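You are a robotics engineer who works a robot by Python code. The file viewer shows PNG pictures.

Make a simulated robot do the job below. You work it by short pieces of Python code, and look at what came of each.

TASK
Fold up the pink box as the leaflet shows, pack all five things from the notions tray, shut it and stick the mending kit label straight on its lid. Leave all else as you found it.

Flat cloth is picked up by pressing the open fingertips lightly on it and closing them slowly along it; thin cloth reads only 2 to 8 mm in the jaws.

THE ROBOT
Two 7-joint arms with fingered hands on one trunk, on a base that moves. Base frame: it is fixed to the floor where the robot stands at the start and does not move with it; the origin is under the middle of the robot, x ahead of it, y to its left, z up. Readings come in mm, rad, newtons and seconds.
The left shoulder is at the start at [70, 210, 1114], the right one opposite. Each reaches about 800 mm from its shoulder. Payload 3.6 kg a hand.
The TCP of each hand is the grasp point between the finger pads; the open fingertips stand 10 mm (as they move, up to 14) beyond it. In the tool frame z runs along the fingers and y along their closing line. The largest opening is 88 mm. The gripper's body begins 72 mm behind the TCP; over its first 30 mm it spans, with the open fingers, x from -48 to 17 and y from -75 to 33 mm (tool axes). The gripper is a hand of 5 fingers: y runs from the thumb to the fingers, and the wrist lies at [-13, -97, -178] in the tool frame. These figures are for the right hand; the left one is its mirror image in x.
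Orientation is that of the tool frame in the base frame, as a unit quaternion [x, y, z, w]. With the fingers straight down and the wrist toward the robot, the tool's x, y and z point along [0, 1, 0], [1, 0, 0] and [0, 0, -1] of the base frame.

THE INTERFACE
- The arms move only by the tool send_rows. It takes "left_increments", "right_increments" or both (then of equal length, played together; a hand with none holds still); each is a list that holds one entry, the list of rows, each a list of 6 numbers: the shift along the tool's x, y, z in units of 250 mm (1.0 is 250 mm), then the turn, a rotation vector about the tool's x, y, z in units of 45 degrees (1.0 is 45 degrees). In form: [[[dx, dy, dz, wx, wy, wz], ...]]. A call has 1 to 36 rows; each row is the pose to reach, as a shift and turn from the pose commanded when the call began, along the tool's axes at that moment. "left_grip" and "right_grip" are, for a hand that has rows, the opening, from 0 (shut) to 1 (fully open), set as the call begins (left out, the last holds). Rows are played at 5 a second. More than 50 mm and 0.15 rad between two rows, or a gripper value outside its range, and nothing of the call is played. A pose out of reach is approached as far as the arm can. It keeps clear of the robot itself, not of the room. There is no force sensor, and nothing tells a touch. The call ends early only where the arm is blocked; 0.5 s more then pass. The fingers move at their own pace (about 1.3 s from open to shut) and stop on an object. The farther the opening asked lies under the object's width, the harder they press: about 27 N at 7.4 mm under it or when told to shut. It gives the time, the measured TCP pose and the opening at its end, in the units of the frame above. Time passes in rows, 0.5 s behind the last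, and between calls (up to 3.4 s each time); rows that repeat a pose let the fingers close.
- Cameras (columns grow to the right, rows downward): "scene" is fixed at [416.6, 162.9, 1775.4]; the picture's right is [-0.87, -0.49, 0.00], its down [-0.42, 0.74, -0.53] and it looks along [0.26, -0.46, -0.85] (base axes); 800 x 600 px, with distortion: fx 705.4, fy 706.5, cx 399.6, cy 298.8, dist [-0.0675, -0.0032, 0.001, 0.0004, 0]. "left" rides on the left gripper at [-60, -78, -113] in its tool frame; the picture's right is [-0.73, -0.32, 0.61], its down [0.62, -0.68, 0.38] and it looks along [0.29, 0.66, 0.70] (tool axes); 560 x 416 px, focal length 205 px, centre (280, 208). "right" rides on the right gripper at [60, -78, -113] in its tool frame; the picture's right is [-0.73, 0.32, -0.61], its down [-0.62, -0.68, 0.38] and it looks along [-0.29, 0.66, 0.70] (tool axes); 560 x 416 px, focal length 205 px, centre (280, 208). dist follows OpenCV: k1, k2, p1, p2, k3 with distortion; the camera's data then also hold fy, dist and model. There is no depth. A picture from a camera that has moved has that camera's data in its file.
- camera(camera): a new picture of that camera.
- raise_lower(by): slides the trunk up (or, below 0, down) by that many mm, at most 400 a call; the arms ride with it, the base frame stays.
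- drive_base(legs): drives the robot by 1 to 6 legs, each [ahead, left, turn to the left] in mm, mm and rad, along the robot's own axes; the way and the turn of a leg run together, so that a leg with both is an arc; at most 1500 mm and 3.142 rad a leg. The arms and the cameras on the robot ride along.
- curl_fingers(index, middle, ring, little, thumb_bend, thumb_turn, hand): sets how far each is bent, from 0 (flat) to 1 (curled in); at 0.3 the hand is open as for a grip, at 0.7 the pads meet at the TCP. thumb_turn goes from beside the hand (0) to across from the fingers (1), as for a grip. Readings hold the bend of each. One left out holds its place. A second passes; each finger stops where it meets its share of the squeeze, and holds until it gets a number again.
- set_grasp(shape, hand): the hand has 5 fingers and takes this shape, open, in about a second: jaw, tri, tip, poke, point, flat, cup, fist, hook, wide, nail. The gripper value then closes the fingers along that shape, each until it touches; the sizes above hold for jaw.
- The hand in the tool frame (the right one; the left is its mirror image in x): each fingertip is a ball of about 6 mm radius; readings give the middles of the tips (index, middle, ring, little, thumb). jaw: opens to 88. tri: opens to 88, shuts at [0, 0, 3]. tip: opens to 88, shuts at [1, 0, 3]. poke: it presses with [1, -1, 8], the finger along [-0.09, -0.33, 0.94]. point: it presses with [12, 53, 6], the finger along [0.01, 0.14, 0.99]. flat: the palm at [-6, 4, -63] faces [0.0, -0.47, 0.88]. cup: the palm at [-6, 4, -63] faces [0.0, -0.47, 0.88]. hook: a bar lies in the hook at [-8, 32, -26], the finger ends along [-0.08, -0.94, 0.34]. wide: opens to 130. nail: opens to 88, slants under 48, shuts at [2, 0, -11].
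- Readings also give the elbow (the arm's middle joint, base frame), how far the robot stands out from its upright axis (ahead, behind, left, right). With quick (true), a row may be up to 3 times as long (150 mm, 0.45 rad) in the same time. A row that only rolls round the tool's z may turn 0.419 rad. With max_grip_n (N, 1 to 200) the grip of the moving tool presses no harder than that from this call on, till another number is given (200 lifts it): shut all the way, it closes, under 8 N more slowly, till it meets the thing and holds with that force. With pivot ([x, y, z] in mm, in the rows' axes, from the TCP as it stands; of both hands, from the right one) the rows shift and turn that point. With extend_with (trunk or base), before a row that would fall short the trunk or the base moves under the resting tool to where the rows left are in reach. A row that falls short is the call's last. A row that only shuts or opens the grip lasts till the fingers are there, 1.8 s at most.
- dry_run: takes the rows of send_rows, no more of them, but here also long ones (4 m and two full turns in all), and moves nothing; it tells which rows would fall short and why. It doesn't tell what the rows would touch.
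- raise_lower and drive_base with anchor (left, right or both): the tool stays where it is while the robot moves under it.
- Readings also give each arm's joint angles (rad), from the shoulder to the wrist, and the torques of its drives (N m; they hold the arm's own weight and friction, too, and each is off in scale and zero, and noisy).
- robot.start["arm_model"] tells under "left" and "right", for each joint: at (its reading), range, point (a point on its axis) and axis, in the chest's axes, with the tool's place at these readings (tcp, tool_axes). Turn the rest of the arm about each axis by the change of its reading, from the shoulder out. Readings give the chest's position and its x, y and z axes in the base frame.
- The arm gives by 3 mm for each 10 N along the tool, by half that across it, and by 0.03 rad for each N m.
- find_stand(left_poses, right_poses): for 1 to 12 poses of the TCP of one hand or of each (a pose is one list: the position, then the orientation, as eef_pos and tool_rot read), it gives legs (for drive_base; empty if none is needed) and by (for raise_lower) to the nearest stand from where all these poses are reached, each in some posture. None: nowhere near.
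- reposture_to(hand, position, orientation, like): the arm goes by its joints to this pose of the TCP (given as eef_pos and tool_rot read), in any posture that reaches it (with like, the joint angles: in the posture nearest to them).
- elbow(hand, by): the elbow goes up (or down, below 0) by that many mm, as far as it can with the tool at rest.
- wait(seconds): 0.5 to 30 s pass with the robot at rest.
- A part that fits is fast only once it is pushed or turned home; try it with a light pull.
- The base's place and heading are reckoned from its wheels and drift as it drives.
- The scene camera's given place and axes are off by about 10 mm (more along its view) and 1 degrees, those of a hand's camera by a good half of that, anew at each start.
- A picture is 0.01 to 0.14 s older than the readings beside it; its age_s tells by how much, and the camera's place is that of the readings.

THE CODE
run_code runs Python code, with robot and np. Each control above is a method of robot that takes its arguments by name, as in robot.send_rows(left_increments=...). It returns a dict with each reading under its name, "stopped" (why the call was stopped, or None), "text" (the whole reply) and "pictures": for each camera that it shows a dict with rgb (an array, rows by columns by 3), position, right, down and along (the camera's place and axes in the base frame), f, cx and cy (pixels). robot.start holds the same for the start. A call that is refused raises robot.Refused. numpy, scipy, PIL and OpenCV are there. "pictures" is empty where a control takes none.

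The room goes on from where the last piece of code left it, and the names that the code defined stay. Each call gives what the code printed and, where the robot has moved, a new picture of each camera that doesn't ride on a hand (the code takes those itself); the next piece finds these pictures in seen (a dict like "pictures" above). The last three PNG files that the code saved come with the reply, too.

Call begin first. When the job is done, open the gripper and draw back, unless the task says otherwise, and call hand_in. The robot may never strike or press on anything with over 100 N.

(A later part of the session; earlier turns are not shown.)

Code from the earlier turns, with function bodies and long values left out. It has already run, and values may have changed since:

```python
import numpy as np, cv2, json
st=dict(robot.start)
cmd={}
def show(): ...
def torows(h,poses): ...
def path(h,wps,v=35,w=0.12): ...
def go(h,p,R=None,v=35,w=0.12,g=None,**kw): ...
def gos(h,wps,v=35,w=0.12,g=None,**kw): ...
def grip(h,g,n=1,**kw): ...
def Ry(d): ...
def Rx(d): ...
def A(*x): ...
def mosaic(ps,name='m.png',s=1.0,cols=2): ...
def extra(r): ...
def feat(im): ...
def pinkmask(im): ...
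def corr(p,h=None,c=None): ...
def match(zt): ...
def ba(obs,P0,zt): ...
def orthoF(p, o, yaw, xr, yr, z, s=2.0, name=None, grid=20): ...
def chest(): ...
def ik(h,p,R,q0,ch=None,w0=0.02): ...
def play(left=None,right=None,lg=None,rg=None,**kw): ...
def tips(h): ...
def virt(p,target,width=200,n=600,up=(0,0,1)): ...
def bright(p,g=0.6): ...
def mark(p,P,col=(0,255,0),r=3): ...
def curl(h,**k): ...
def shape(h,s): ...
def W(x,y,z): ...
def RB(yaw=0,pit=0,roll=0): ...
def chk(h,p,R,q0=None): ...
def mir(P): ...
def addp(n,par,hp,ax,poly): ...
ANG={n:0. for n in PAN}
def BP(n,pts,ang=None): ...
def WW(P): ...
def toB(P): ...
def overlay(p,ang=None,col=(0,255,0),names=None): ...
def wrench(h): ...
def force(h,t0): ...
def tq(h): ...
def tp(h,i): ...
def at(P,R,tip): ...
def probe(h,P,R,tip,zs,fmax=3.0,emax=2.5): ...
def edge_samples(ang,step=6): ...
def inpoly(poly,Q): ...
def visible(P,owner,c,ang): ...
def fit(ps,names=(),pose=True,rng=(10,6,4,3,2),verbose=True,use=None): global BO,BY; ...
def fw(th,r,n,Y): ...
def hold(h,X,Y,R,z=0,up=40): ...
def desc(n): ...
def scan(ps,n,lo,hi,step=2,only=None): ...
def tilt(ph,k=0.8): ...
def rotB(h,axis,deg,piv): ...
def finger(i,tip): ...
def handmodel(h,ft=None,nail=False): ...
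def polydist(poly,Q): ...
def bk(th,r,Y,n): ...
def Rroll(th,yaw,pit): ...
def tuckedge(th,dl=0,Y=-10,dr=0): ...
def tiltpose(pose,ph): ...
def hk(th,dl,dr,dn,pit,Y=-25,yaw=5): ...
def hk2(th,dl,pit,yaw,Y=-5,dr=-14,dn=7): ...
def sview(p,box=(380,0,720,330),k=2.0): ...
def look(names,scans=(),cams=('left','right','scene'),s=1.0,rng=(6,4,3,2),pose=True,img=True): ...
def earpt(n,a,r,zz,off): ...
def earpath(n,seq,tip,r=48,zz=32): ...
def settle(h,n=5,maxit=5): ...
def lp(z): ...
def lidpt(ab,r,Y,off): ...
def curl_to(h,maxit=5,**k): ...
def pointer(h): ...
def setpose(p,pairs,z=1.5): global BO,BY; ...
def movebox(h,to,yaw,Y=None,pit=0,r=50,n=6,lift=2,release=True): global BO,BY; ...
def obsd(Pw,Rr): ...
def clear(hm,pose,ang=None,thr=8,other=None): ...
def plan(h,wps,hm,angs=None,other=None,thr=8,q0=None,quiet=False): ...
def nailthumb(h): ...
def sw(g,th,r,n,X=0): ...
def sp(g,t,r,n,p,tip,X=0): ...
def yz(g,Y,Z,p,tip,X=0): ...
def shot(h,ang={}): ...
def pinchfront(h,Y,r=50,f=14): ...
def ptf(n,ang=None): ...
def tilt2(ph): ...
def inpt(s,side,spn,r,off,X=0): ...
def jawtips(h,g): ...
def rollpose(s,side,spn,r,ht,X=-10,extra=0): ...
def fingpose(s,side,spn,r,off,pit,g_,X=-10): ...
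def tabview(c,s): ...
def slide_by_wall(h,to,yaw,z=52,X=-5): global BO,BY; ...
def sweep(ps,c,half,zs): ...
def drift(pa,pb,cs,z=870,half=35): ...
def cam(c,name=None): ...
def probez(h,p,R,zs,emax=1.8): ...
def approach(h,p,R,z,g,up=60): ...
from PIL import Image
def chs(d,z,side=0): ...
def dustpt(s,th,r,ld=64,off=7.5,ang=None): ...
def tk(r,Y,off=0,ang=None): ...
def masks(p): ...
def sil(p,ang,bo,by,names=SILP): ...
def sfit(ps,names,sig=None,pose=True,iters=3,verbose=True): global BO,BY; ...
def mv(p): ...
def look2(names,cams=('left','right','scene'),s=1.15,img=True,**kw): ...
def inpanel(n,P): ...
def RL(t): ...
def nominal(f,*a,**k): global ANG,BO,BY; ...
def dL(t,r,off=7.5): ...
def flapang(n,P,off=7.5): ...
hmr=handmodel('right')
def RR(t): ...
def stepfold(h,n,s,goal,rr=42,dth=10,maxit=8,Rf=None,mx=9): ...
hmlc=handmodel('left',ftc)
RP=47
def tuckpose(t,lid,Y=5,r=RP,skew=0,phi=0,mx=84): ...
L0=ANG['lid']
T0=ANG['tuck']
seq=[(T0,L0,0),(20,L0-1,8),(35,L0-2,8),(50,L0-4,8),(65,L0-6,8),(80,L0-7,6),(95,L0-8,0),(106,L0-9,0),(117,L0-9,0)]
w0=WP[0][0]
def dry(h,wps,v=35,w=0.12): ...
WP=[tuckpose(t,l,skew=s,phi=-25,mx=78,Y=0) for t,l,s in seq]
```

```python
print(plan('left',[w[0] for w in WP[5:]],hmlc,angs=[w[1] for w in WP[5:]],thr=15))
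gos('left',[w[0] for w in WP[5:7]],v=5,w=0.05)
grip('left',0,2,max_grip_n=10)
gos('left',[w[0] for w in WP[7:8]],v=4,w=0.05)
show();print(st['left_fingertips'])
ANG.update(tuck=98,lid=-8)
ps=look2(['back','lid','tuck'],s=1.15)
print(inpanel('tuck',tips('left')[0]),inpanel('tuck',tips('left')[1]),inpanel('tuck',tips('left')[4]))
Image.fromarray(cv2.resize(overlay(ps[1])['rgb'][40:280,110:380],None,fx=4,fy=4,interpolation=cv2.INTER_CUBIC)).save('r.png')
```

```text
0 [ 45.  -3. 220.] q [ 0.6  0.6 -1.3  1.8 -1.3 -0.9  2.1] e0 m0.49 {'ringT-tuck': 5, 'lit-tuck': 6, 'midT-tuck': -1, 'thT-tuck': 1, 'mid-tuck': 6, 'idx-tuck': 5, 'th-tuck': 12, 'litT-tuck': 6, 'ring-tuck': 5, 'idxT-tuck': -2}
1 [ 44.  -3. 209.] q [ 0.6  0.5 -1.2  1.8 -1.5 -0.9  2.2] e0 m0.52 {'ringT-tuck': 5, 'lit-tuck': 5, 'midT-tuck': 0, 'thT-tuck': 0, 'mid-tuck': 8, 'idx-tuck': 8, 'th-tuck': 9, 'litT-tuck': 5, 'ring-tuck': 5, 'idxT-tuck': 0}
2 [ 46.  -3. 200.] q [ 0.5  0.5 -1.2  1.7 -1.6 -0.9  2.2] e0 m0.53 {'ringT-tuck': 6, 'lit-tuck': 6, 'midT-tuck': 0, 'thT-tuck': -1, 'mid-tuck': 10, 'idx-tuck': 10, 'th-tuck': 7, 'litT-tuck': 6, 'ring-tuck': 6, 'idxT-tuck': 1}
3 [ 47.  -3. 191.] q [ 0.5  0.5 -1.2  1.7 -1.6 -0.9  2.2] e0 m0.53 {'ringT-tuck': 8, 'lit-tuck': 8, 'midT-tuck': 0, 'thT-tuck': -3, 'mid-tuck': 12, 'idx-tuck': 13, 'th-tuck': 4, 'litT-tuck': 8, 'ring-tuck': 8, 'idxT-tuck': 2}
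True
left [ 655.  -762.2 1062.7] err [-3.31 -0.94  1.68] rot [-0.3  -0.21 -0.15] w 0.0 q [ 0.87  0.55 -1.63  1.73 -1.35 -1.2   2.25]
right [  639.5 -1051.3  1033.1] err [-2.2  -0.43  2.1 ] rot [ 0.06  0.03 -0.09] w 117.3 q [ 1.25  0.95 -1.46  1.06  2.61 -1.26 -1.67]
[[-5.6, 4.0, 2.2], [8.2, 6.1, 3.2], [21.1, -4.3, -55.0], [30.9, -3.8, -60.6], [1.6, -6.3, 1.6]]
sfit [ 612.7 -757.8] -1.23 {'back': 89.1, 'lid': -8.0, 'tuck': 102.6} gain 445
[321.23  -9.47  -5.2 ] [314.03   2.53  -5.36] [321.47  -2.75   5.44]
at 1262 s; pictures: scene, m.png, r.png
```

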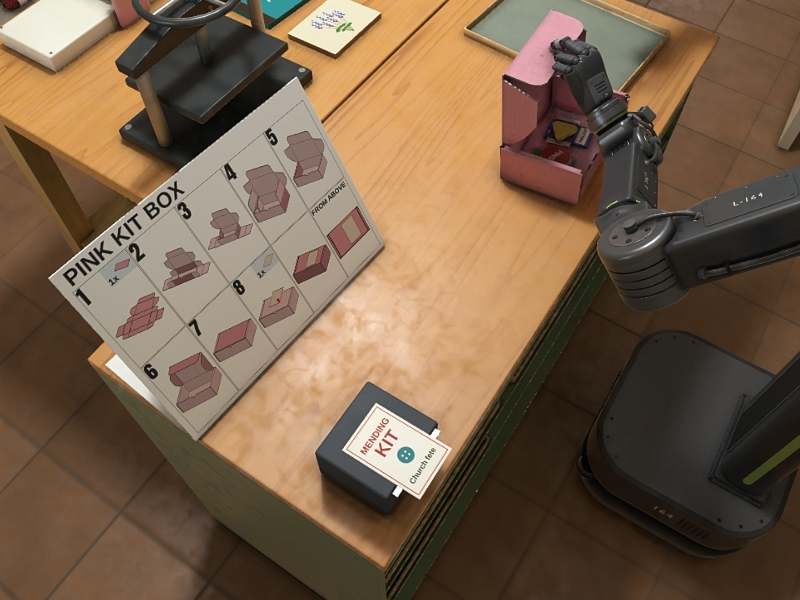

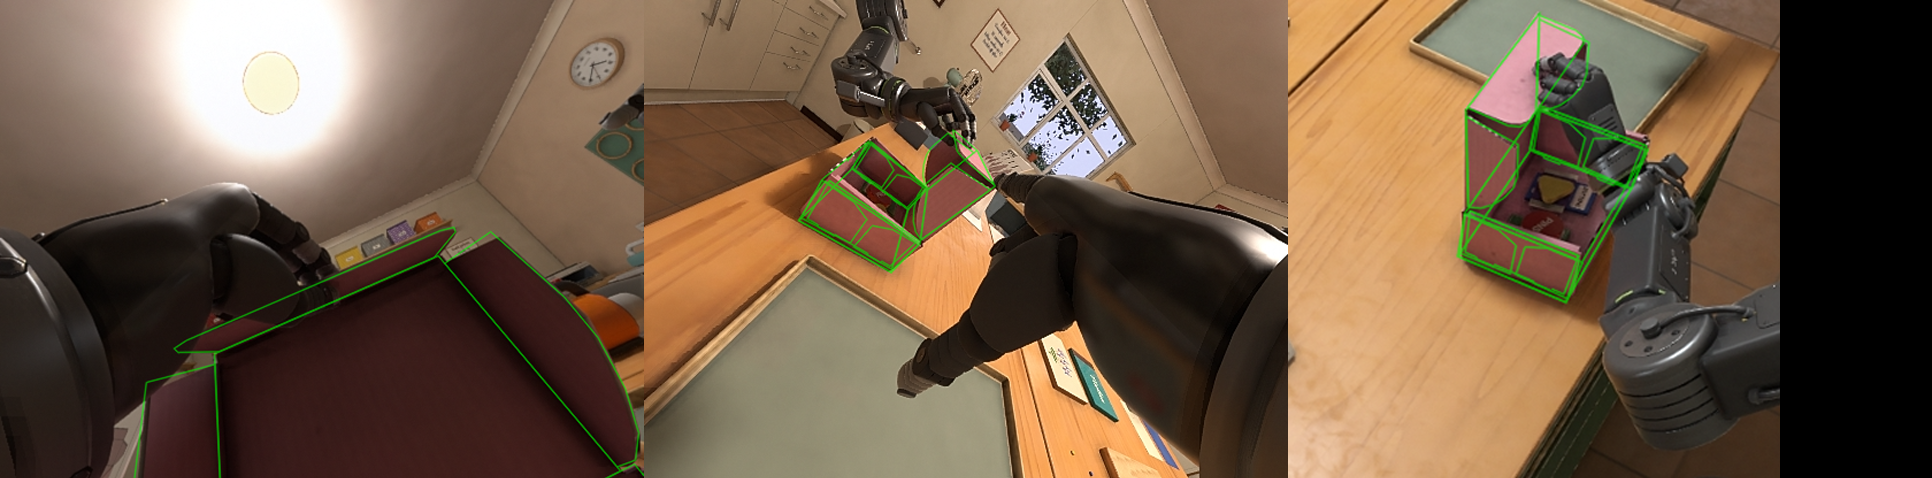

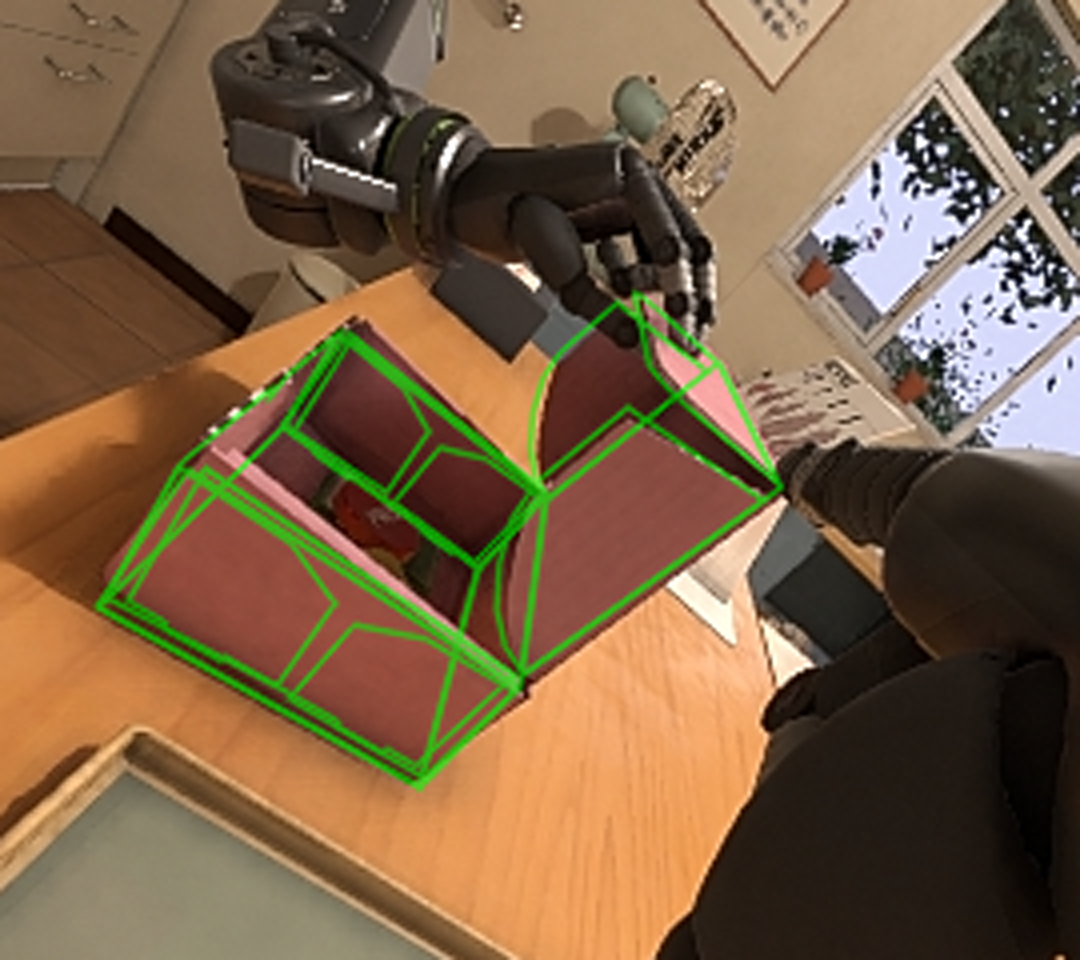

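```python
w=WP[8][0];w=(w[0]+A(-2,0,-3),w[1])
go('left',*w,v=4)
ANG.update(tuck=115)
ps=look2(['lid','tuck'],img=False,iters=2)
pk_=overlay(ps[1])['rgb'][40:280,110:380]
gos('left',[WP[7][0],WP[6][0],tuckpose(82,-4,phi=-25,mx=78,Y=0)[0]],v=5,w=0.05)
grip('left',0.3,4,max_grip_n=200)
ANG.update(tuck=80,lid=-4)
ps=look2(['back','lid','tuck'],img=False)
print(inpanel('tuck',tips('left')[0]),inpanel('tuck',tips('left')[1]),inpanel('tuck',tips('left')[4]))
mosaic([pk_,overlay(ps[1])['rgb'][40:280,110:380]],s=3.4)
```

```text
sfit [ 613.7 -759.6] -1.31 {'lid': -6.6, 'tuck': 122.6} gain 292
sfit [ 613.8 -757.4] 1.23 {'back': 89.8, 'lid': -5.0, 'tuck': 74.9} gain 2585
[325.02  -9.42 -10.54] [318.46   2.07 -10.81] [316.54  -3.35  28.03]
at 1267 s; pictures: scene, m.png
```

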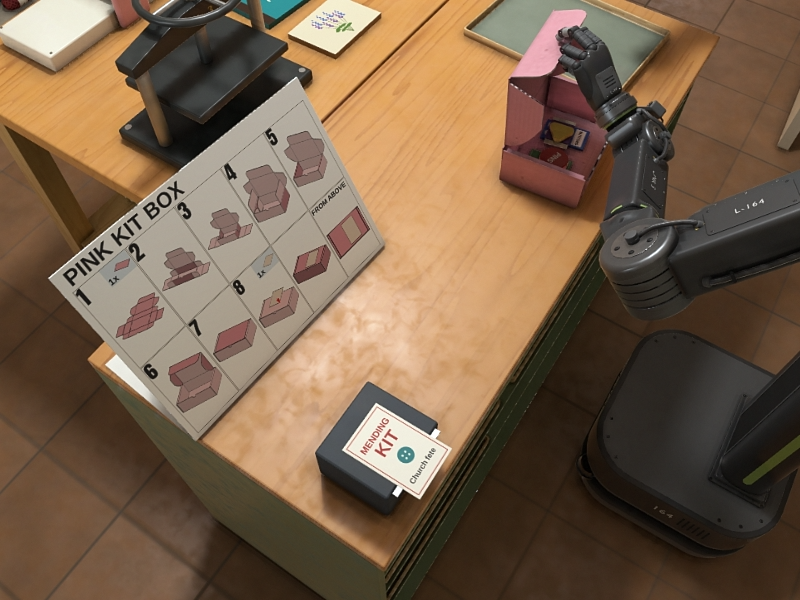

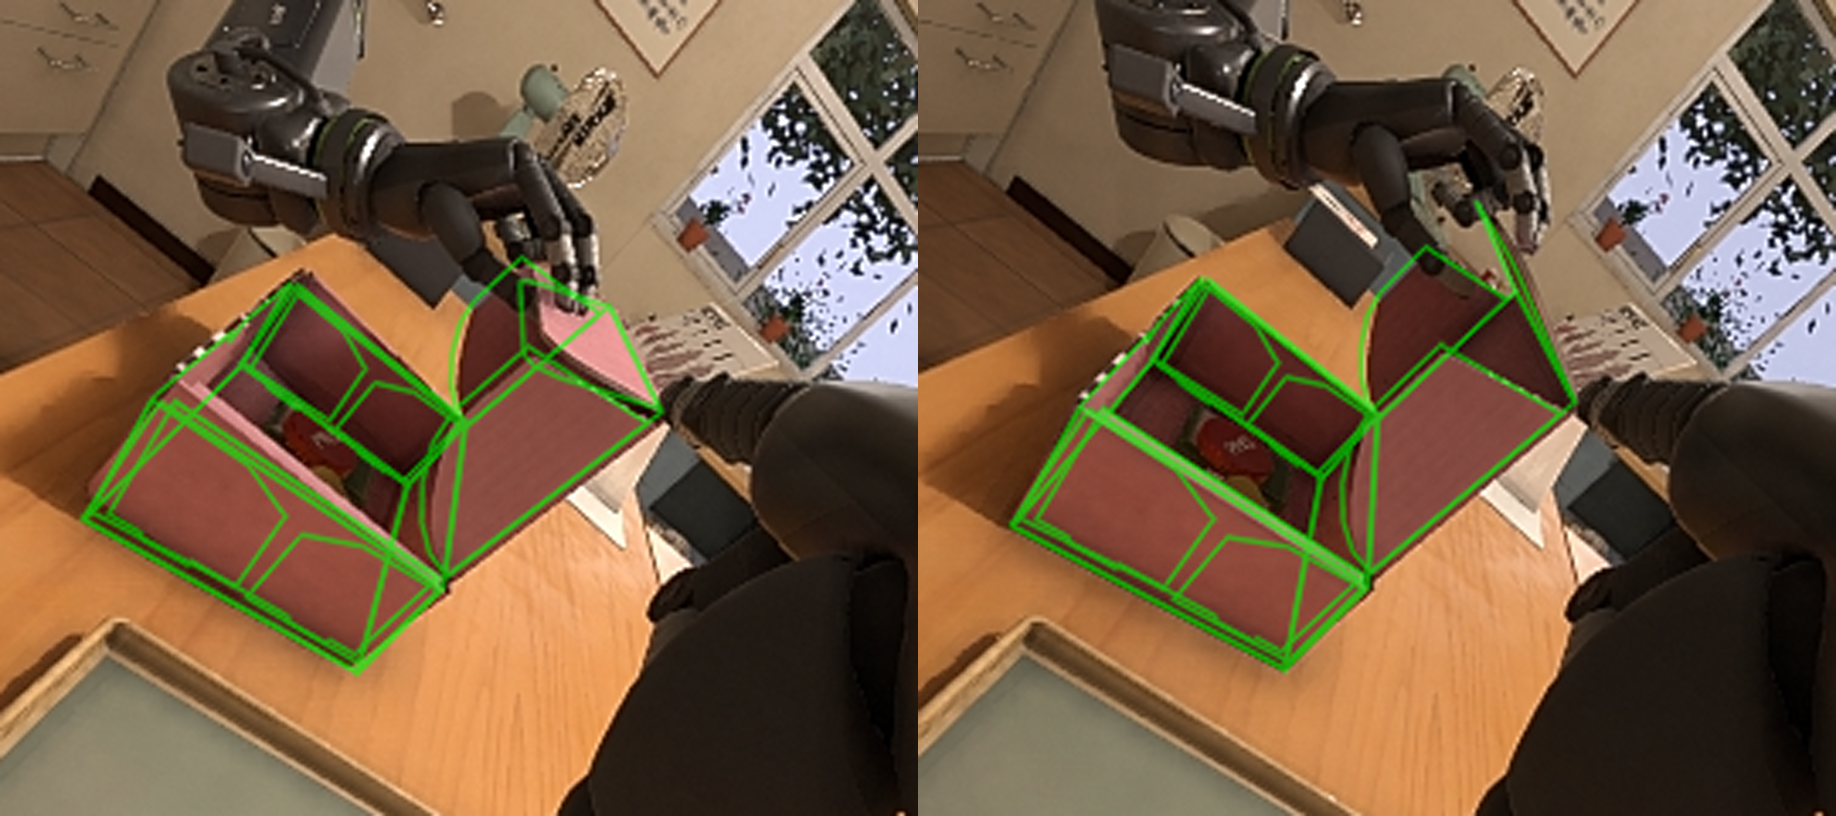

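```python
w1=tuckpose(76,-4,phi=-25,mx=78,Y=-3)[0]
go('left',*w1,v=4);grip('left',0,5,max_grip_n=10)
W2=[tuckpose(t,l,phi=-25,mx=78,Y=-3) for t,l in ((92,-5),(108,-6),(120,-6),(128,-6))]
print(plan('left',[w[0] for w in W2],hmlc,angs=[w[1] for w in W2],thr=15))
gos('left',[w[0] for w in W2],v=5,w=0.05)
ANG.update(tuck=122)
ps=look2(['lid','tuck'],img=False,iters=2)
pk_=overlay(ps[1])['rgb'][40:280,110:380]
gos('left',[W2[1][0],W2[0][0],tuckpose(82,-4,phi=-25,mx=78,Y=-3)[0]],v=5,w=0.05)
grip('left',0.35,4,max_grip_n=200)
p0,R0=cmd['left']
go('left',p0+R0.apply([0,3,-40]),v=10)
ANG.update(tuck=82,lid=-4)
ps=look2(['back','lid','tuck'],img=False)
mosaic([pk_,overlay(ps[1])['rgb'][40:280,110:380]],s=3.4)
```

```text
0 [ 32.  -2. 208.] q [ 0.5  0.5 -1.2  1.8 -1.5 -0.9  2.1] e0 m0.48 {'ringT-tuck': 1, 'lit-tuck': 1, 'midT-tuck': 0, 'thT-tuck': -1, 'mid-tuck': 10, 'idx-tuck': 9, 'th-tuck': 6, 'litT-tuck': 1, 'ring-tuck': 1, 'idxT-tuck': 1}
1 [ 35.  -2. 195.] q [ 0.5  0.5 -1.2  1.7 -1.6 -0.9  2.1] e0 m0.50 {'ringT-tuck': 4, 'lit-tuck': 4, 'midT-tuck': -1, 'thT-tuck': -1, 'mid-tuck': 11, 'idx-tuck': 12, 'th-tuck': 2, 'litT-tuck': 4, 'ring-tuck': 4, 'idxT-tuck': 1}
2 [ 38.  -2. 186.] q [ 0.5  0.5 -1.1  1.7 -1.6 -0.9  2.2] e0 m0.51 {'ringT-tuck': 7, 'lit-tuck': 7, 'midT-tuck': -2, 'thT-tuck': -3, 'mid-tuck': 11, 'idx-tuck': 13, 'th-tuck': 0, 'litT-tuck': 7, 'ring-tuck': 7, 'idxT-tuck': 0}
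3 [ 41.  -2. 180.] q [ 0.5  0.5 -1.1  1.7 -1.6 -0.9  2.2] e0 m0.51 {'ringT-tuck': 9, 'lit-tuck': 9, 'midT-tuck': -3, 'thT-tuck': -5, 'mid-tuck': 10, 'idx-tuck': 13, 'th-tuck': -1, 'litT-tuck': 9, 'ring-tuck': 9, 'idxT-tuck': 0}
True
sfit [ 617.1 -757.1] 0.91 {'lid': -7.1, 'tuck': 126.0} gain 1546
sfit [ 613.6 -754.5] 1.21 {'back': 88.9, 'lid': -1.5, 'tuck': 83.2} gain 795
at 1279 s; pictures: scene, m.png
```

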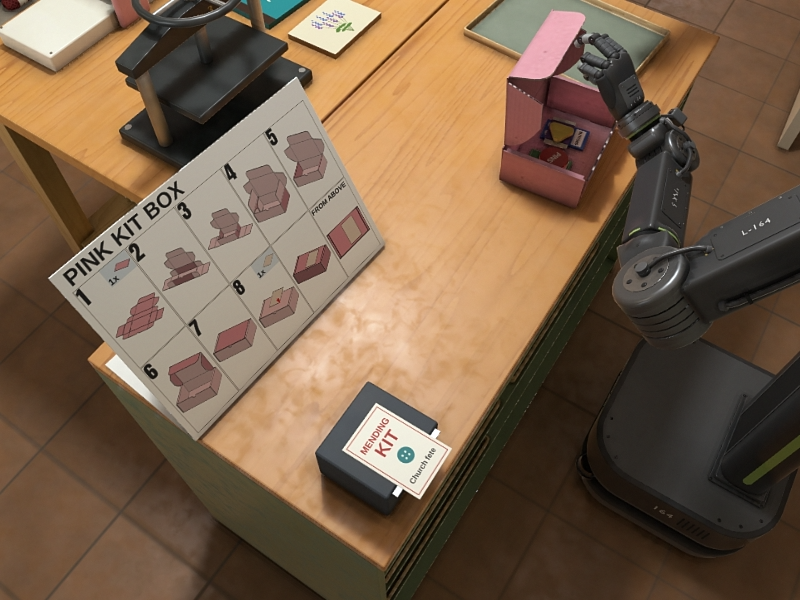

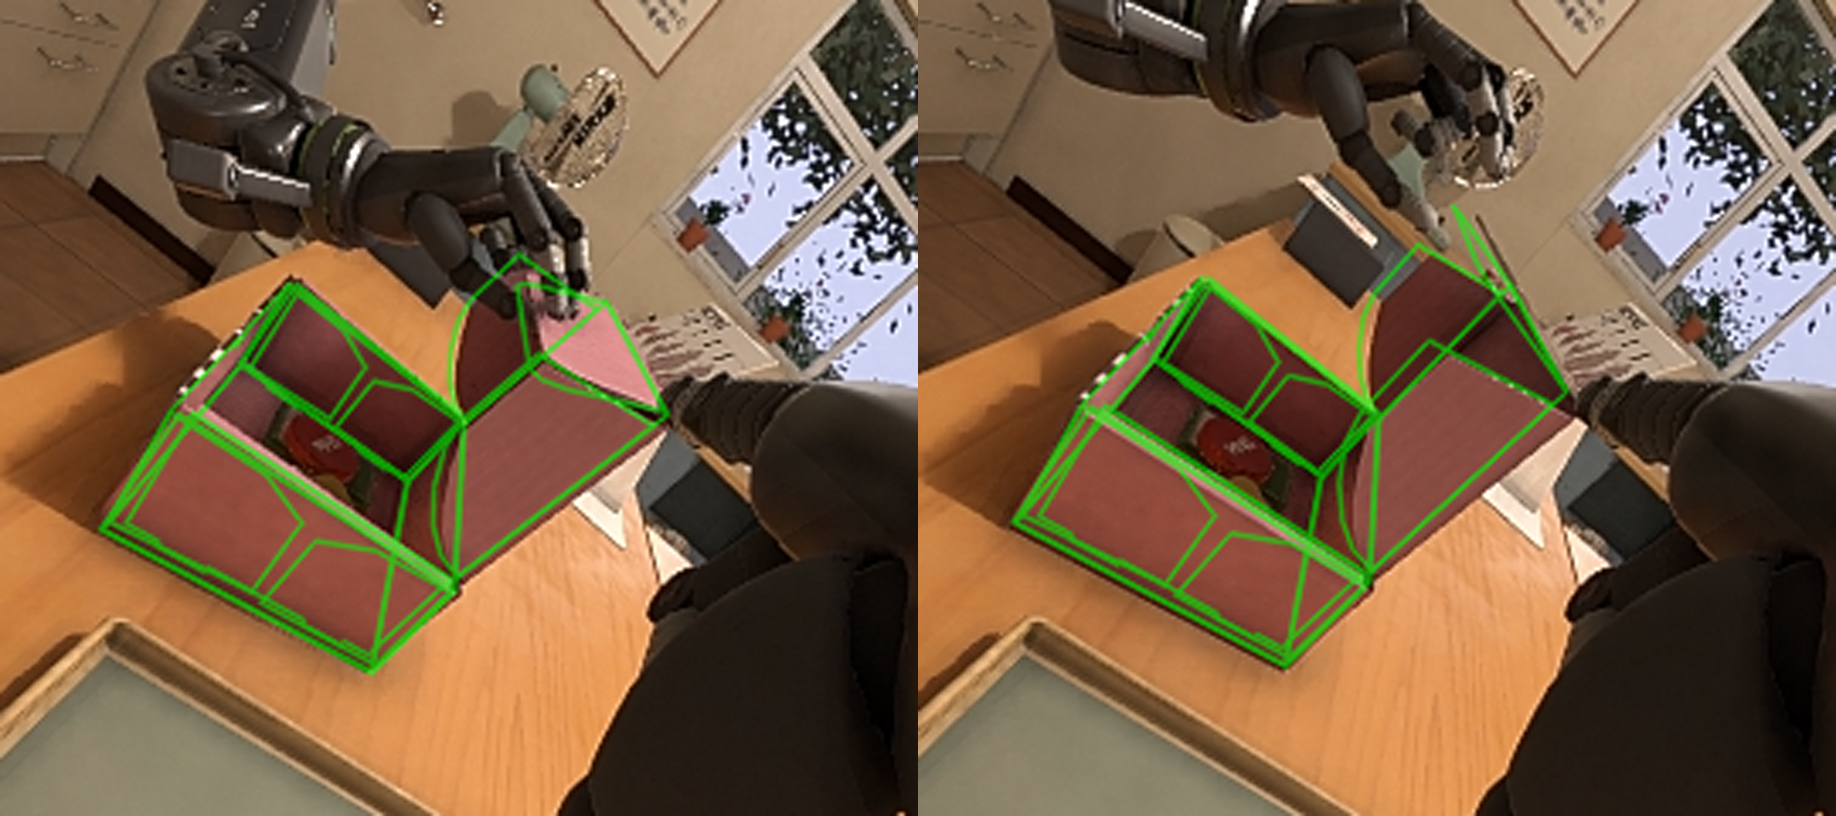

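```python
wps=[(W(-30,50,250),RB(0,-60)*Ry(-25)),(W(-20,90,270),RB(-10,-30)*Ry(-20)),(W(-10,170,240),RB(-40,-10)),(W(10,250,190),RB(-65,-15))]
hml=handmodel('left')
print(plan('left',wps,hml,thr=15))
gos('left',wps,v=25,w=0.1);show()
ANG.update(tuck=80,lid=-4)
ps=look2(['back','front','lid','tuck','dustL','dustR'],sig={'dustL':4,'dustR':4},img=False)
mosaic([overlay(ps[0]),overlay(ps[1]),sview(ps[2],k=1.26)],s=1.5,cols=2)
```

```text
0 [-30.  50. 250.] q [ 0.4  0.7 -1.   2.3 -0.9 -1.   1.6] e0 m0.17 {}
1 [-20.  90. 270.] q [ 0.8  1.  -0.9  2.5  0.3 -1.1  1.4] e0 m0.06 {}
2 [-10. 170. 240.] q [ 1.1  1.2 -1.1  2.2  1.1 -0.9  0.5] e0 m0.30 {}
3 [ 10. 250. 190.] q [ 0.9  1.3 -1.   1.8  2.  -0.8 -0.9] e0 m0.63 {}
True
left [ 618.4 -503.5 1049.4] err [ 0.06  0.81 -1.6 ] rot [-0.28  0.24 -0.01] w 29.7 q [ 1.25  1.33 -1.46  1.82  2.15 -0.7  -0.93]
right [  639.9 -1050.9  1033.2] err [-1.8  -0.03  2.2 ] rot [-0.06 -0.07 -0.12] w 117.3 q [ 1.26  0.95 -1.46  1.06  2.61 -1.27 -1.66]
sfit [ 613.5 -754.4] 1.31 {'back': 89.0, 'front': 86.9, 'lid': -4.1, 'tuck': 79.1, 'dustL': 88.8, 'dustR': 89.8} gain 220
at 1284 s; pictures: scene, m.png
```

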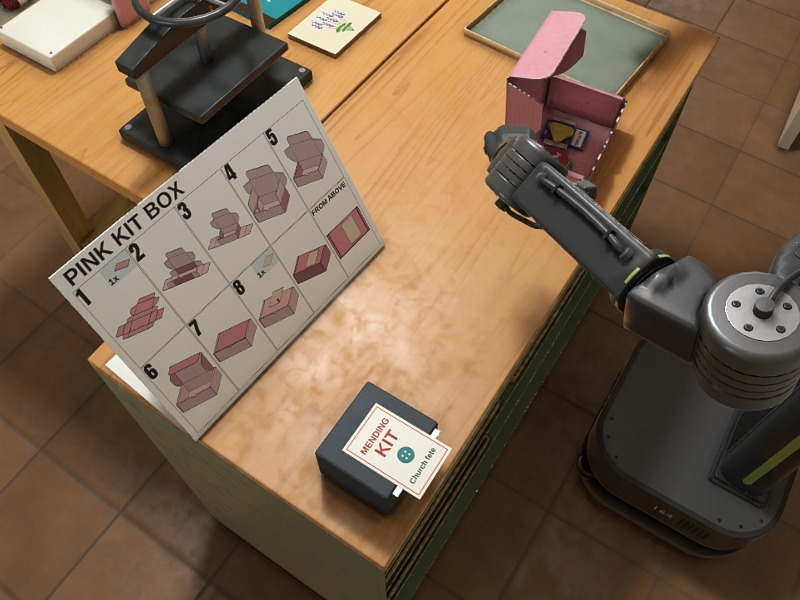

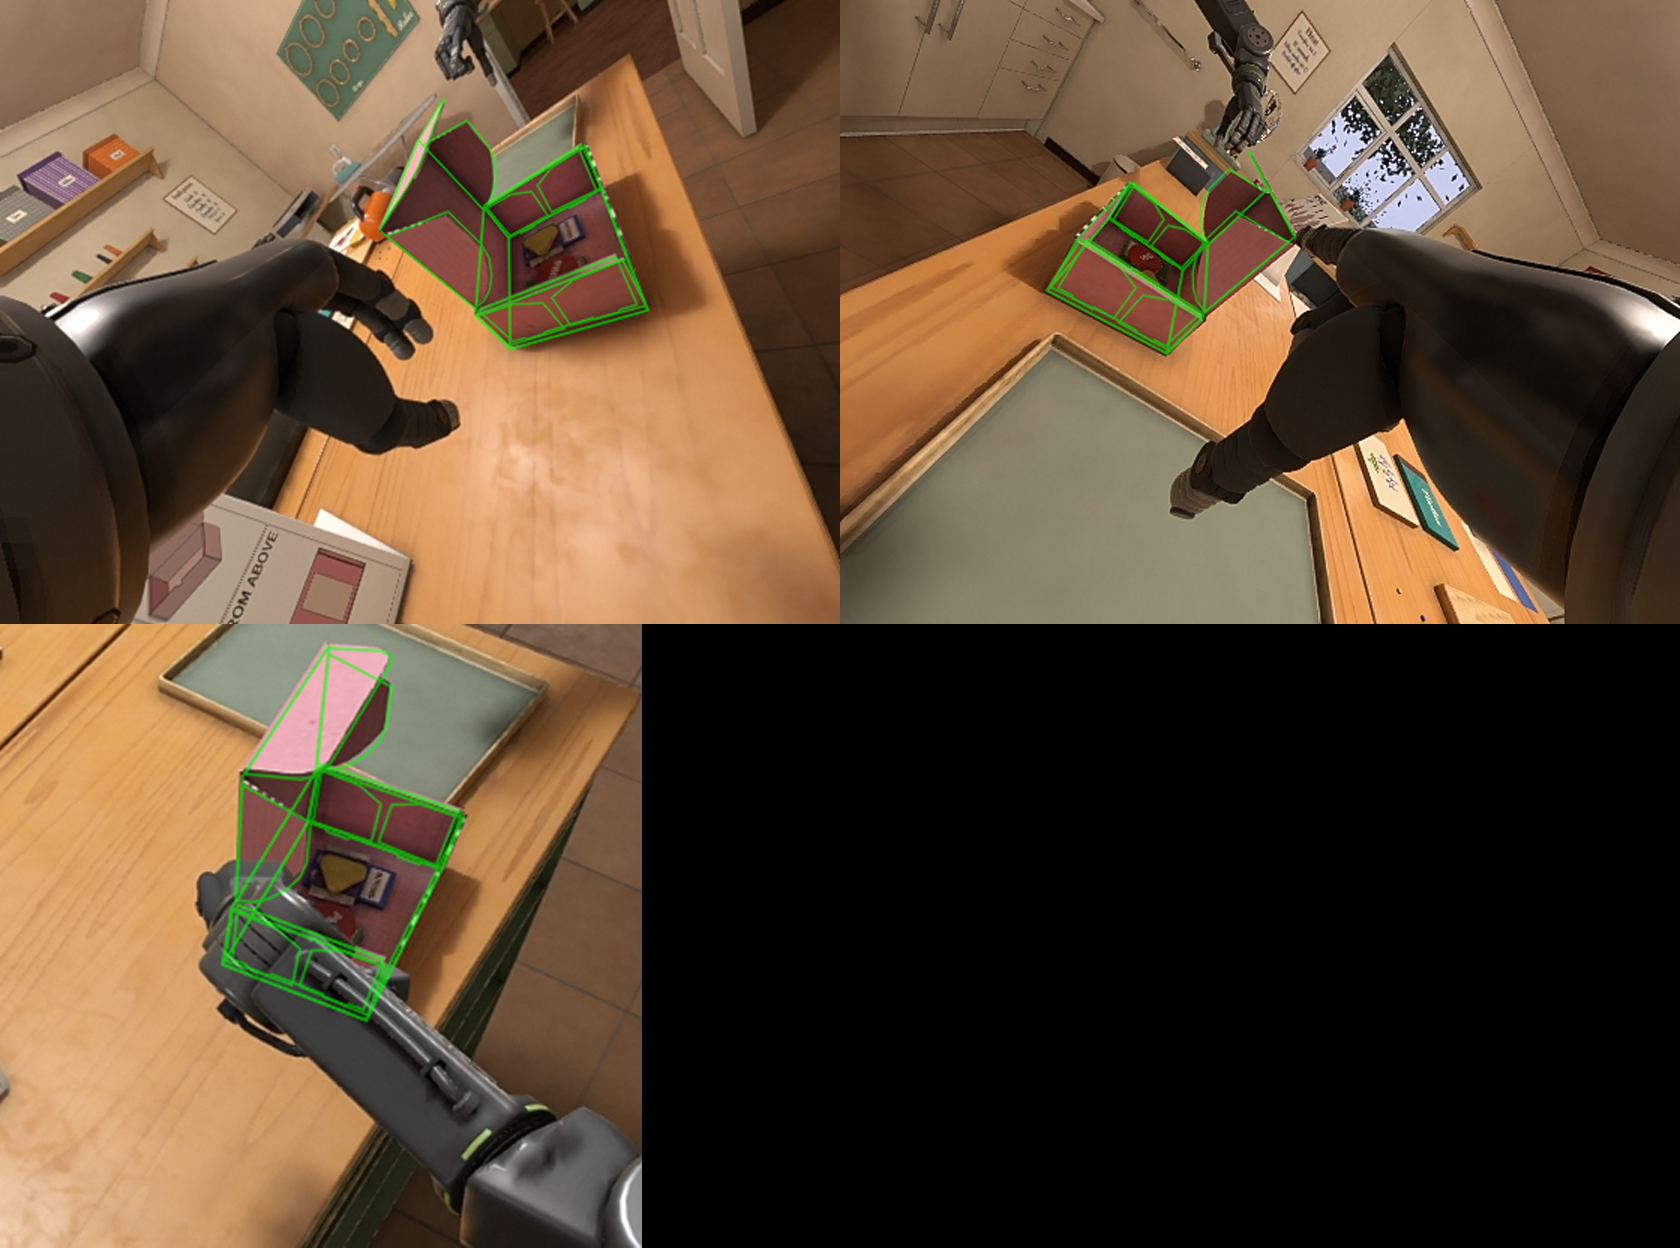

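```python
go('right',W(10,-240,240),RB(55,-12),v=25,w=0.08)
shape('right','jaw');grip('right',42/88,6,max_grip_n=200);fr=settle('right');print(fr)
shape('left','jaw');grip('left',0.9,6,max_grip_n=200);fl=settle('left');print(fl)
hmr=handmodel('right');hml=handmodel('left')
FT=A(0,(fr[0,1]+fr[1,1])/2,3);TT=A(0,fr[4,1],fr[4,2]);S_=np.linalg.norm(FT-TT);print(S_)
def straddle(lam,t,Y=15,r=38,pmax=0,phi=0,yaw=0):
    a=dict(ANG);a.update(lid=lam+90-a['back'],tuck=t)
    T=BP('tuck',[(273+r,Y,-8.5)],a)[0]
    ds=np.arange(0,60,0.25);Fs=BP('lid',[(273-d,Y,-7.5) for d in ds],a)
    k=np.abs(np.linalg.norm(Fs-T,axis=1)-S_).argmin();v=Fs[k]-T
    pit=np.degrees(np.arctan2(-v[2],v[0]))-np.degrees(np.arctan2(FT[2]-TT[2],FT[1]-TT[1]))
    R=RB(0,min(pit,pmax))*Ry(phi)
    return at(WW(T),R,TT),a,(ds[k],pit)
sch=[(-5,79),(-2,87),(10,89),(20,89),(30,89),(40,90),(48,95),(56,101),(62,101),(68,101)]
for phi in (0,15):
    SW=[straddle(l,t,phi=phi) for l,t in sch]
    print([np.round(s[2]).tolist() for s in SW])
    print(plan('right',[s[0] for s in SW],hmr,angs=[s[1] for s in SW],thr=4))
br=(W(82,45,50),RB(-90,-10))
print(plan('left',[(W(110,200,130),RB(-80,-10)),(W(100,45,110),RB(-90,-10)),br],hml,angs=[SW[4][1]]*3,thr=12,other=(hmr,SW[4][0])))
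```

```text
[[  4.6  26.5   3.3]
 [ -8.6  26.7   2.7]
 [-22.5  27.   -0.7]
 [-35.9  29.   -9.9]
 [  0.1 -26.4   1.6]]
[[ -5.   45.1   4. ]
 [  9.5  45.7   3.4]
 [ 23.7  45.6   0.3]
 [ 36.   44.5 -15.5]
 [  0.4 -46.1   2. ]]
53.01848734168111
[[15.0, 39.0], [18.0, 32.0], [18.0, 20.0], [18.0, 10.0], [18.0, -0.0], [19.0, -11.0], [21.0, -20.0], [24.0, -29.0], [24.0, -35.0], [24.0, -41.0]]
0 [ 74.  15. 225.] q [ 1.8  0.2 -1.9  1.5  1.1 -1.1  1.4] e0 m0.28 {'thT-tuck': 0}
1 [ 64.  15. 218.] q [ 1.8  0.2 -1.9  1.6  1.1 -1.1  1.4] e0 m0.29 {'thT-tuck': 1}
2 [ 35.  15. 207.] q [ 1.8  0.2 -1.9  1.7  1.1 -1.1  1.6] e0 m0.28 {'thT-tuck': 1}
3 [ 13.  15. 194.] q [ 1.8  0.2 -2.   1.8  1.  -1.1  1.7] e0 m0.27 {'thT-tuck': 0}
4 [ -7.  15. 178.] q [ 1.8  0.2 -2.   1.9  1.  -1.2  1.8] e0 m0.25 {'ringT-lid': 3, 'idxT-lid': 0, 'midT-lid': 1, 'thT-tuck': 1}
5 [-24.  15. 162.] q [ 1.8  0.2 -2.1  2.   0.7 -1.3  2. ] e0 m0.15 {'ringT-lid': 3, 'idxT-lid': 0, 'midT-lid': 1, 'thT-tuck': 1}
6 [-34.  15. 146.] q [ 1.8  0.1 -2.2  2.1  0.5 -1.4  2.2] e0 m0.01 {'ringT-lid': 3, 'idxT-lid': 0, 'midT-lid': 1, 'thT-tuck': 1}
7 [-40.  15. 129.] q [ 1.9 -0.2 -2.5  2.1  0.5 -1.4  2.7] e11 m0.00 {'ringT-lid': 3, 'idxT-lid': 0, 'midT-lid': 1, 'thT-tuck': 1}
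8 [-46.  15. 117.] q [ 1.9 -0.3 -2.6  2.1  0.4 -1.4  2.8] e57 m0.00 {'ringT-lid': 3, 'idxT-lid': 0, 'midT-lid': 1, 'thT-tuck': 0}
9 [-50.  15. 104.] q [ 0.5  0.4 -1.4  2.  -0.7 -1.4  1.4] e0 m0.00 {'ringT-lid': 3, 'idxT-lid': 0, 'midT-lid': 1, 'thT-tuck': 0}
False
[[15.0, 39.0], [18.0, 32.0], [18.0, 20.0], [18.0, 10.0], [18.0, -0.0], [19.0, -11.0], [21.0, -20.0], [24.0, -29.0], [24.0, -35.0], [24.0, -41.0]]
0 [ 74.  15. 225.] q [ 1.7  0.4 -1.8  1.6  1.1 -1.   1.4] e0 m0.44 {'thT-tuck': 1}
1 [ 64.  15. 218.] q [ 1.6  0.4 -1.8  1.7  1.  -1.   1.5] e0 m0.42 {'thT-tuck': 1}
2 [ 35.  15. 207.] q [ 1.6  0.4 -1.8  1.8  0.9 -1.   1.6] e0 m0.38 {'thT-tuck': 1}
3 [ 13.  15. 194.] q [ 1.6  0.4 -1.8  1.9  0.9 -1.1  1.7] e0 m0.35 {'midT-lid': 4, 'thT-tuck': 1}
4 [ -7.  15. 178.] q [ 1.6  0.5 -1.8  1.9  0.8 -1.1  1.7] e0 m0.33 {'ringT-lid': 0, 'idxT-lid': 1, 'midT-lid': 0, 'thT-tuck': 1}
5 [-24.  15. 162.] q [ 1.5  0.5 -1.8  2.1  0.4 -1.2  1.9] e0 m0.22 {'ringT-lid': 0, 'idxT-lid': 1, 'midT-lid': 0, 'thT-tuck': 1}
6 [-34.  15. 146.] q [ 1.2  0.5 -1.7  2.1  0.1 -1.3  1.8] e0 m0.11 {'ringT-lid': 0, 'idxT-lid': 1, 'midT-lid': 0, 'thT-tuck': 1}
7 [-40.  15. 129.] q [ 0.6  0.5 -1.3  2.1 -0.3 -1.2  1.4] e0 m0.18 {'ringT-lid': 0, 'idxT-lid': 1, 'midT-lid': 0, 'thT-tuck': 1}
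8 [-46.  15. 117.] q [ 0.3  0.4 -1.1  2.1 -0.5 -1.   1.3] e0 m0.36 {'ringT-lid': 0, 'idxT-lid': 1, 'midT-lid': 0, 'thT-tuck': 1}
9 [-50.  15. 104.] q [ 0.2  0.4 -1.1  2.  -0.7 -0.9  1.4] e0 m0.46 {'ringT-lid': 0, 'idxT-lid': 1, 'midT-lid': 0, 'thT-tuck': 1}
True
0 [110. 200. 130.] q [ 1.2  0.8 -1.2  1.1  2.1 -1.1 -1.2] e0 m0.32 {}
1 [100.  45. 110.] q [ 1.2  0.4 -1.3  1.   2.  -1.1 -1.2] e0 m0.36 {}
2 [82. 45. 50.] q [ 1.   0.4 -1.3  1.   1.9 -1.  -1.3] e0 m0.42 {'thT-back': 3, 'th-back': 2, 'idx-back': -2, 'idxT-back': -2, 'thT-lid': 9, 'idx-lid': -1, 'th-lid': 2, 'thB-lid': 7, 'idxT-lid': -1, 'thT-ebL': 6, 'th-ebL': 6, 'thT-dustL': 11, 'thB-dustL': 9, 'th-dustL': 3, 'thT-sideL': 9, 'th-sideL': 9, 'th-spL': 8, 'thT-inL': 8, 'th-inL': 7}
True
at 1294 s; pictures: scene
```

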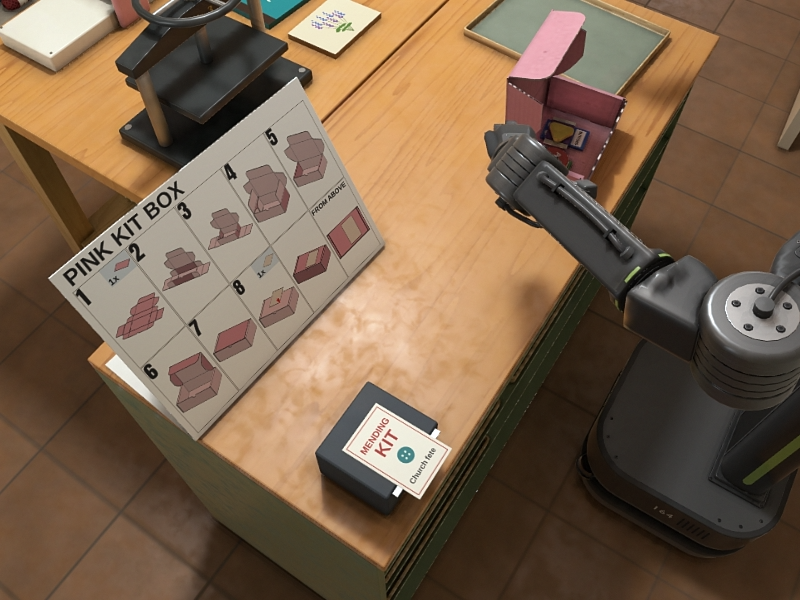

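```python
from scipy.optimize import brentq
def straddle(lam,t,Y=0,r=38,pmax=0,phi=25):
    a=dict(ANG);a.update(lid=lam+90-a['back'],tuck=t)
    T=WW(BP('tuck',[(273+r,Y,-8.5)],a)[0]);Rl,tl_=ptf('lid',a)
    def f(p,full=False):
        R=RB(0,p)*Ry(phi);Q=(toB(T+R.apply(fr[:4]-fr[4]))-tl_-A(0,0,1.5))@Rl
        return Q if full else (-Q[:,2]).min()-7.5
    p=brentq(f,-lam-20,-lam+75);Q=f(p,True)
    return at(T,RB(0,min(p,pmax))*Ry(phi),fr[4]),a,(273-Q[(-Q[:,2]).argmin(),0],p)
for phi,Y in ((22,0),(22,-15),(30,0)):
  SW=[straddle(l,t,phi=phi,Y=Y) for l,t in sch]
  print([np.round(s[2]).tolist() for s in SW])
  for d,side in ((0,0),(560,0),(560,60)):
    ch=chest() if d==0 else chs(d,1263,side)
    q=np.array(st['right_joint angles']);o=[]
    for s in SW:
        q,e,m,el=ik('right',s[0][0],s[0][1],q,ch);o.append('%.2f'%m if e<2 else 'X')
    ql,e,m,el=ik('left',W(85,25,50),RB(-90,-10),st['left_joint angles'],ch)
    print(phi,Y,d,side,o,q.round(1),'L %.0f %.2f'%(e,m))
```

```text
[[16.0, 35.0], [19.0, 28.0], [20.0, 16.0], [20.0, 6.0], [20.0, -4.0], [20.0, -15.0], [23.0, -24.0], [26.0, -32.0], [26.0, -38.0], [26.0, -44.0]]
22 0 0 0 ['0.51', '0.49', '0.45', '0.42', '0.38', '0.31', '0.28', '0.37', '0.40', '0.47'] [ 0.3  0.6 -1.2  2.  -0.9 -0.8  1.7] L 0 0.43
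22 0 560 0 ['0.53', '0.50', '0.47', '0.44', '0.41', '0.34', '0.28', '0.35', '0.46', '0.55'] [ 0.4  0.5 -1.1  2.  -0.8 -0.9  1.6] L 22 0.14
22 0 560 60 ['0.56', '0.54', '0.50', '0.48', '0.47', '0.43', '0.40', '0.41', '0.43', '0.49'] [ 0.4  0.7 -1.1  2.  -0.8 -0.8  1.8] L 36 0.28
[[16.0, 35.0], [19.0, 28.0], [20.0, 16.0], [20.0, 6.0], [20.0, -4.0], [20.0, -15.0], [23.0, -24.0], [26.0, -32.0], [26.0, -38.0], [26.0, -44.0]]
22 -15 0 0 ['0.52', '0.50', '0.46', '0.43', '0.40', '0.33', '0.32', '0.35', '0.39', '0.45'] [ 0.3  0.6 -1.2  2.1 -0.9 -0.8  1.7] L 0 0.43
22 -15 560 0 ['0.53', '0.51', '0.47', '0.45', '0.42', '0.36', '0.31', '0.37', '0.47', '0.54'] [ 0.4  0.6 -1.1  2.  -0.8 -0.9  1.7] L 22 0.14
22 -15 560 60 ['0.57', '0.54', '0.51', '0.49', '0.48', '0.43', '0.38', '0.39', '0.42', '0.48'] [ 0.4  0.8 -1.1  2.  -0.8 -0.8  1.8] L 36 0.28
[[17.0, 32.0], [20.0, 26.0], [21.0, 13.0], [21.0, 3.0], [21.0, -7.0], [21.0, -17.0], [23.0, -26.0], [27.0, -35.0], [27.0, -41.0], [27.0, -47.0]]
30 0 0 0 ['0.63', '0.60', '0.55', '0.52', '0.46', '0.37', '0.35', '0.39', '0.44', '0.51'] [ 0.3  0.6 -1.1  2.  -1.  -0.7  1.9] L 0 0.43
30 0 560 0 ['0.65', '0.61', '0.57', '0.53', '0.51', '0.46', '0.47', '0.49', '0.53', '0.59'] [ 0.4  0.6 -1.1  1.9 -0.9 -0.7  1.9] L 22 0.14
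30 0 560 60 ['0.69', '0.64', '0.61', '0.59', '0.56', '0.45', '0.41', '0.44', '0.48', '0.54'] [ 0.3  0.7 -1.   2.  -0.9 -0.6  1.9] L 36 0.28
at 1294 s; pictures: none, as the robot has not moved
```

```python
SW=[straddle(l,t,phi=25,Y=5) for l,t in sch]
w0=SW[0][0]
wps=[(W(30,-90,290),RB(25,-5)*Ry(15)),(w0[0]+A(0,0,40),w0[1]),(w0[0]+A(0,0,6),w0[1])]
assert plan('right',wps,hmr,thr=10)
gos('right',wps[:2],v=25,w=0.1);go('right',*wps[2],v=8)
ps=look2(['lid','tuck'],img=False,iters=2);print(inpanel('tuck',tips('right')[4]))
SW=[straddle(l,t,phi=25,Y=5) for l,t in [(-5,84),(-1,90),(10,91),(20,90)]]
gos('right',[s[0] for s in SW],v=5,w=0.05)
ANG.update(SW[-1][1])
ps=look2(['back','lid','tuck'],img=False)
print(inpanel('tuck',tips('right')[4]),inpanel('lid',tips('right')[2]))
mosaic([overlay(ps[0]),overlay(ps[1]),sview(ps[2],k=1.26)],s=1.15,cols=3)
```

```text
0 [ 30. -90. 290.] q [ 1.7  0.8 -1.6  1.8  1.5 -0.8  0.6] e0 m0.59 {}
1 [ 74.   4. 265.] q [ 1.6  0.5 -1.6  1.7  1.1 -0.9  1.4] e0 m0.51 {}
2 [ 74.   4. 231.] q [ 1.6  0.5 -1.6  1.7  1.  -0.9  1.4] e0 m0.53 {'thT-tuck': 6}
sfit [ 613.5 -760.9] 1.04 {'lid': -6.4, 'tuck': 86.2} gain 4741
[317.44  10.9  -16.98]
sfit [ 612.3 -760.4] 1.08 {'back': 89.4, 'lid': 17.4, 'tuck': 93.8} gain 2700
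[320.51   5.09  -9.45] [256.11 -16.13  -3.55]
at 1303 s; pictures: scene, m.png
```

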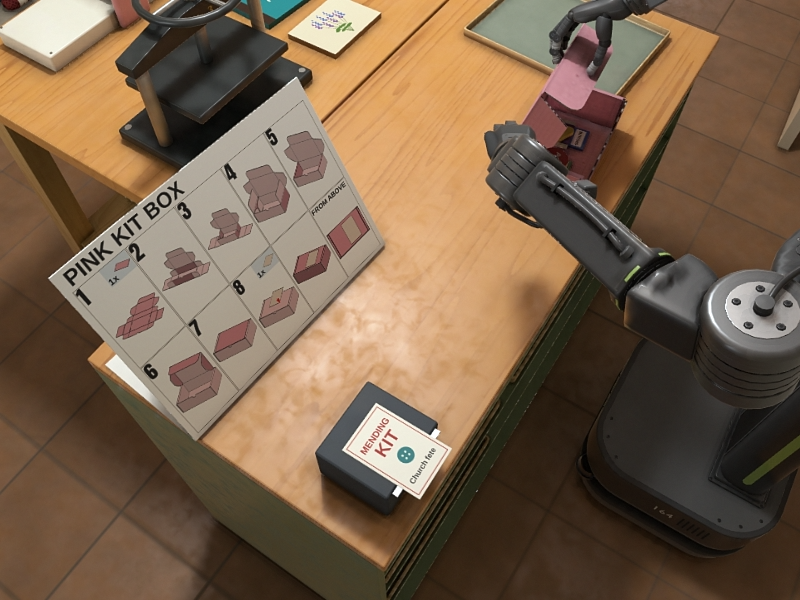

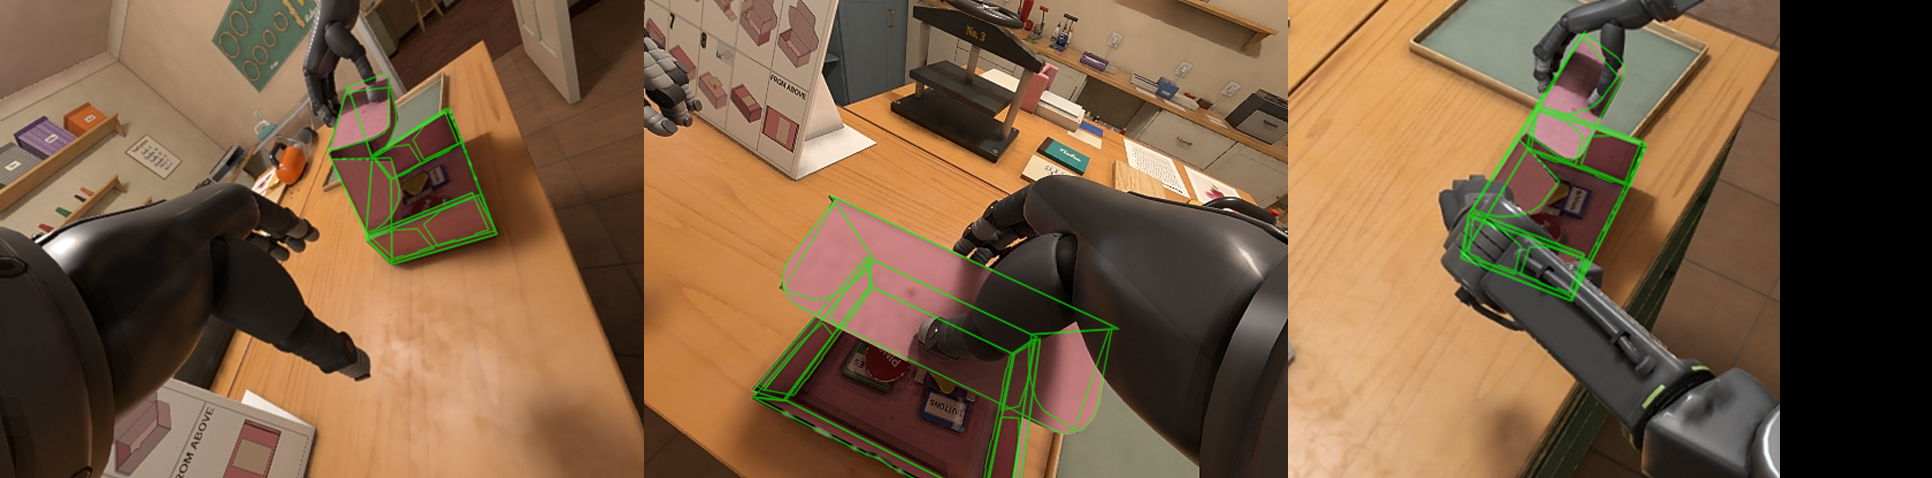

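```python
SW=[straddle(l,t,phi=25,Y=5,r=36) for l,t in [(30,88),(41,88)]]
gos('right',[s[0] for s in SW],v=5,w=0.05)
ANG.update(SW[-1][1])
ps=look2(['back','lid','tuck'],img=False)
print(inpanel('tuck',tips('right')[4]),[inpanel('lid',tips('right')[i]) for i in range(4)]);show()
mosaic([overlay(ps[0]),overlay(ps[1]),ps[0],ps[1]],s=1.6,cols=2)
```

```text
sfit [ 613.2 -760.8] 1.41 {'back': 91.1, 'lid': 37.5, 'tuck': 88.0} gain 1662
[315.31   5.62  -8.3 ] [array([259.39,   9.65,  -7.27]), array([253.92,  -4.17,  -5.6 ]), array([250.93, -15.81,  -3.94]), array([253.82, -32.66,  -7.08])]
left [ 617.  -504.4 1050.3] err [-1.34 -0.09 -0.7 ] rot [-0.12  0.04  0.02] w 80.3 q [ 1.22  1.33 -1.42  1.82  2.14 -0.7  -0.92]
right [ 585.9 -757.3 1026.4] err [-1.02 -0.69  2.06] rot [-0.05  0.02  0.05] w 41.9 q [ 1.49  0.62 -1.92  2.14  0.28 -0.99  2.06]
at 1306 s; pictures: scene, m.png
```

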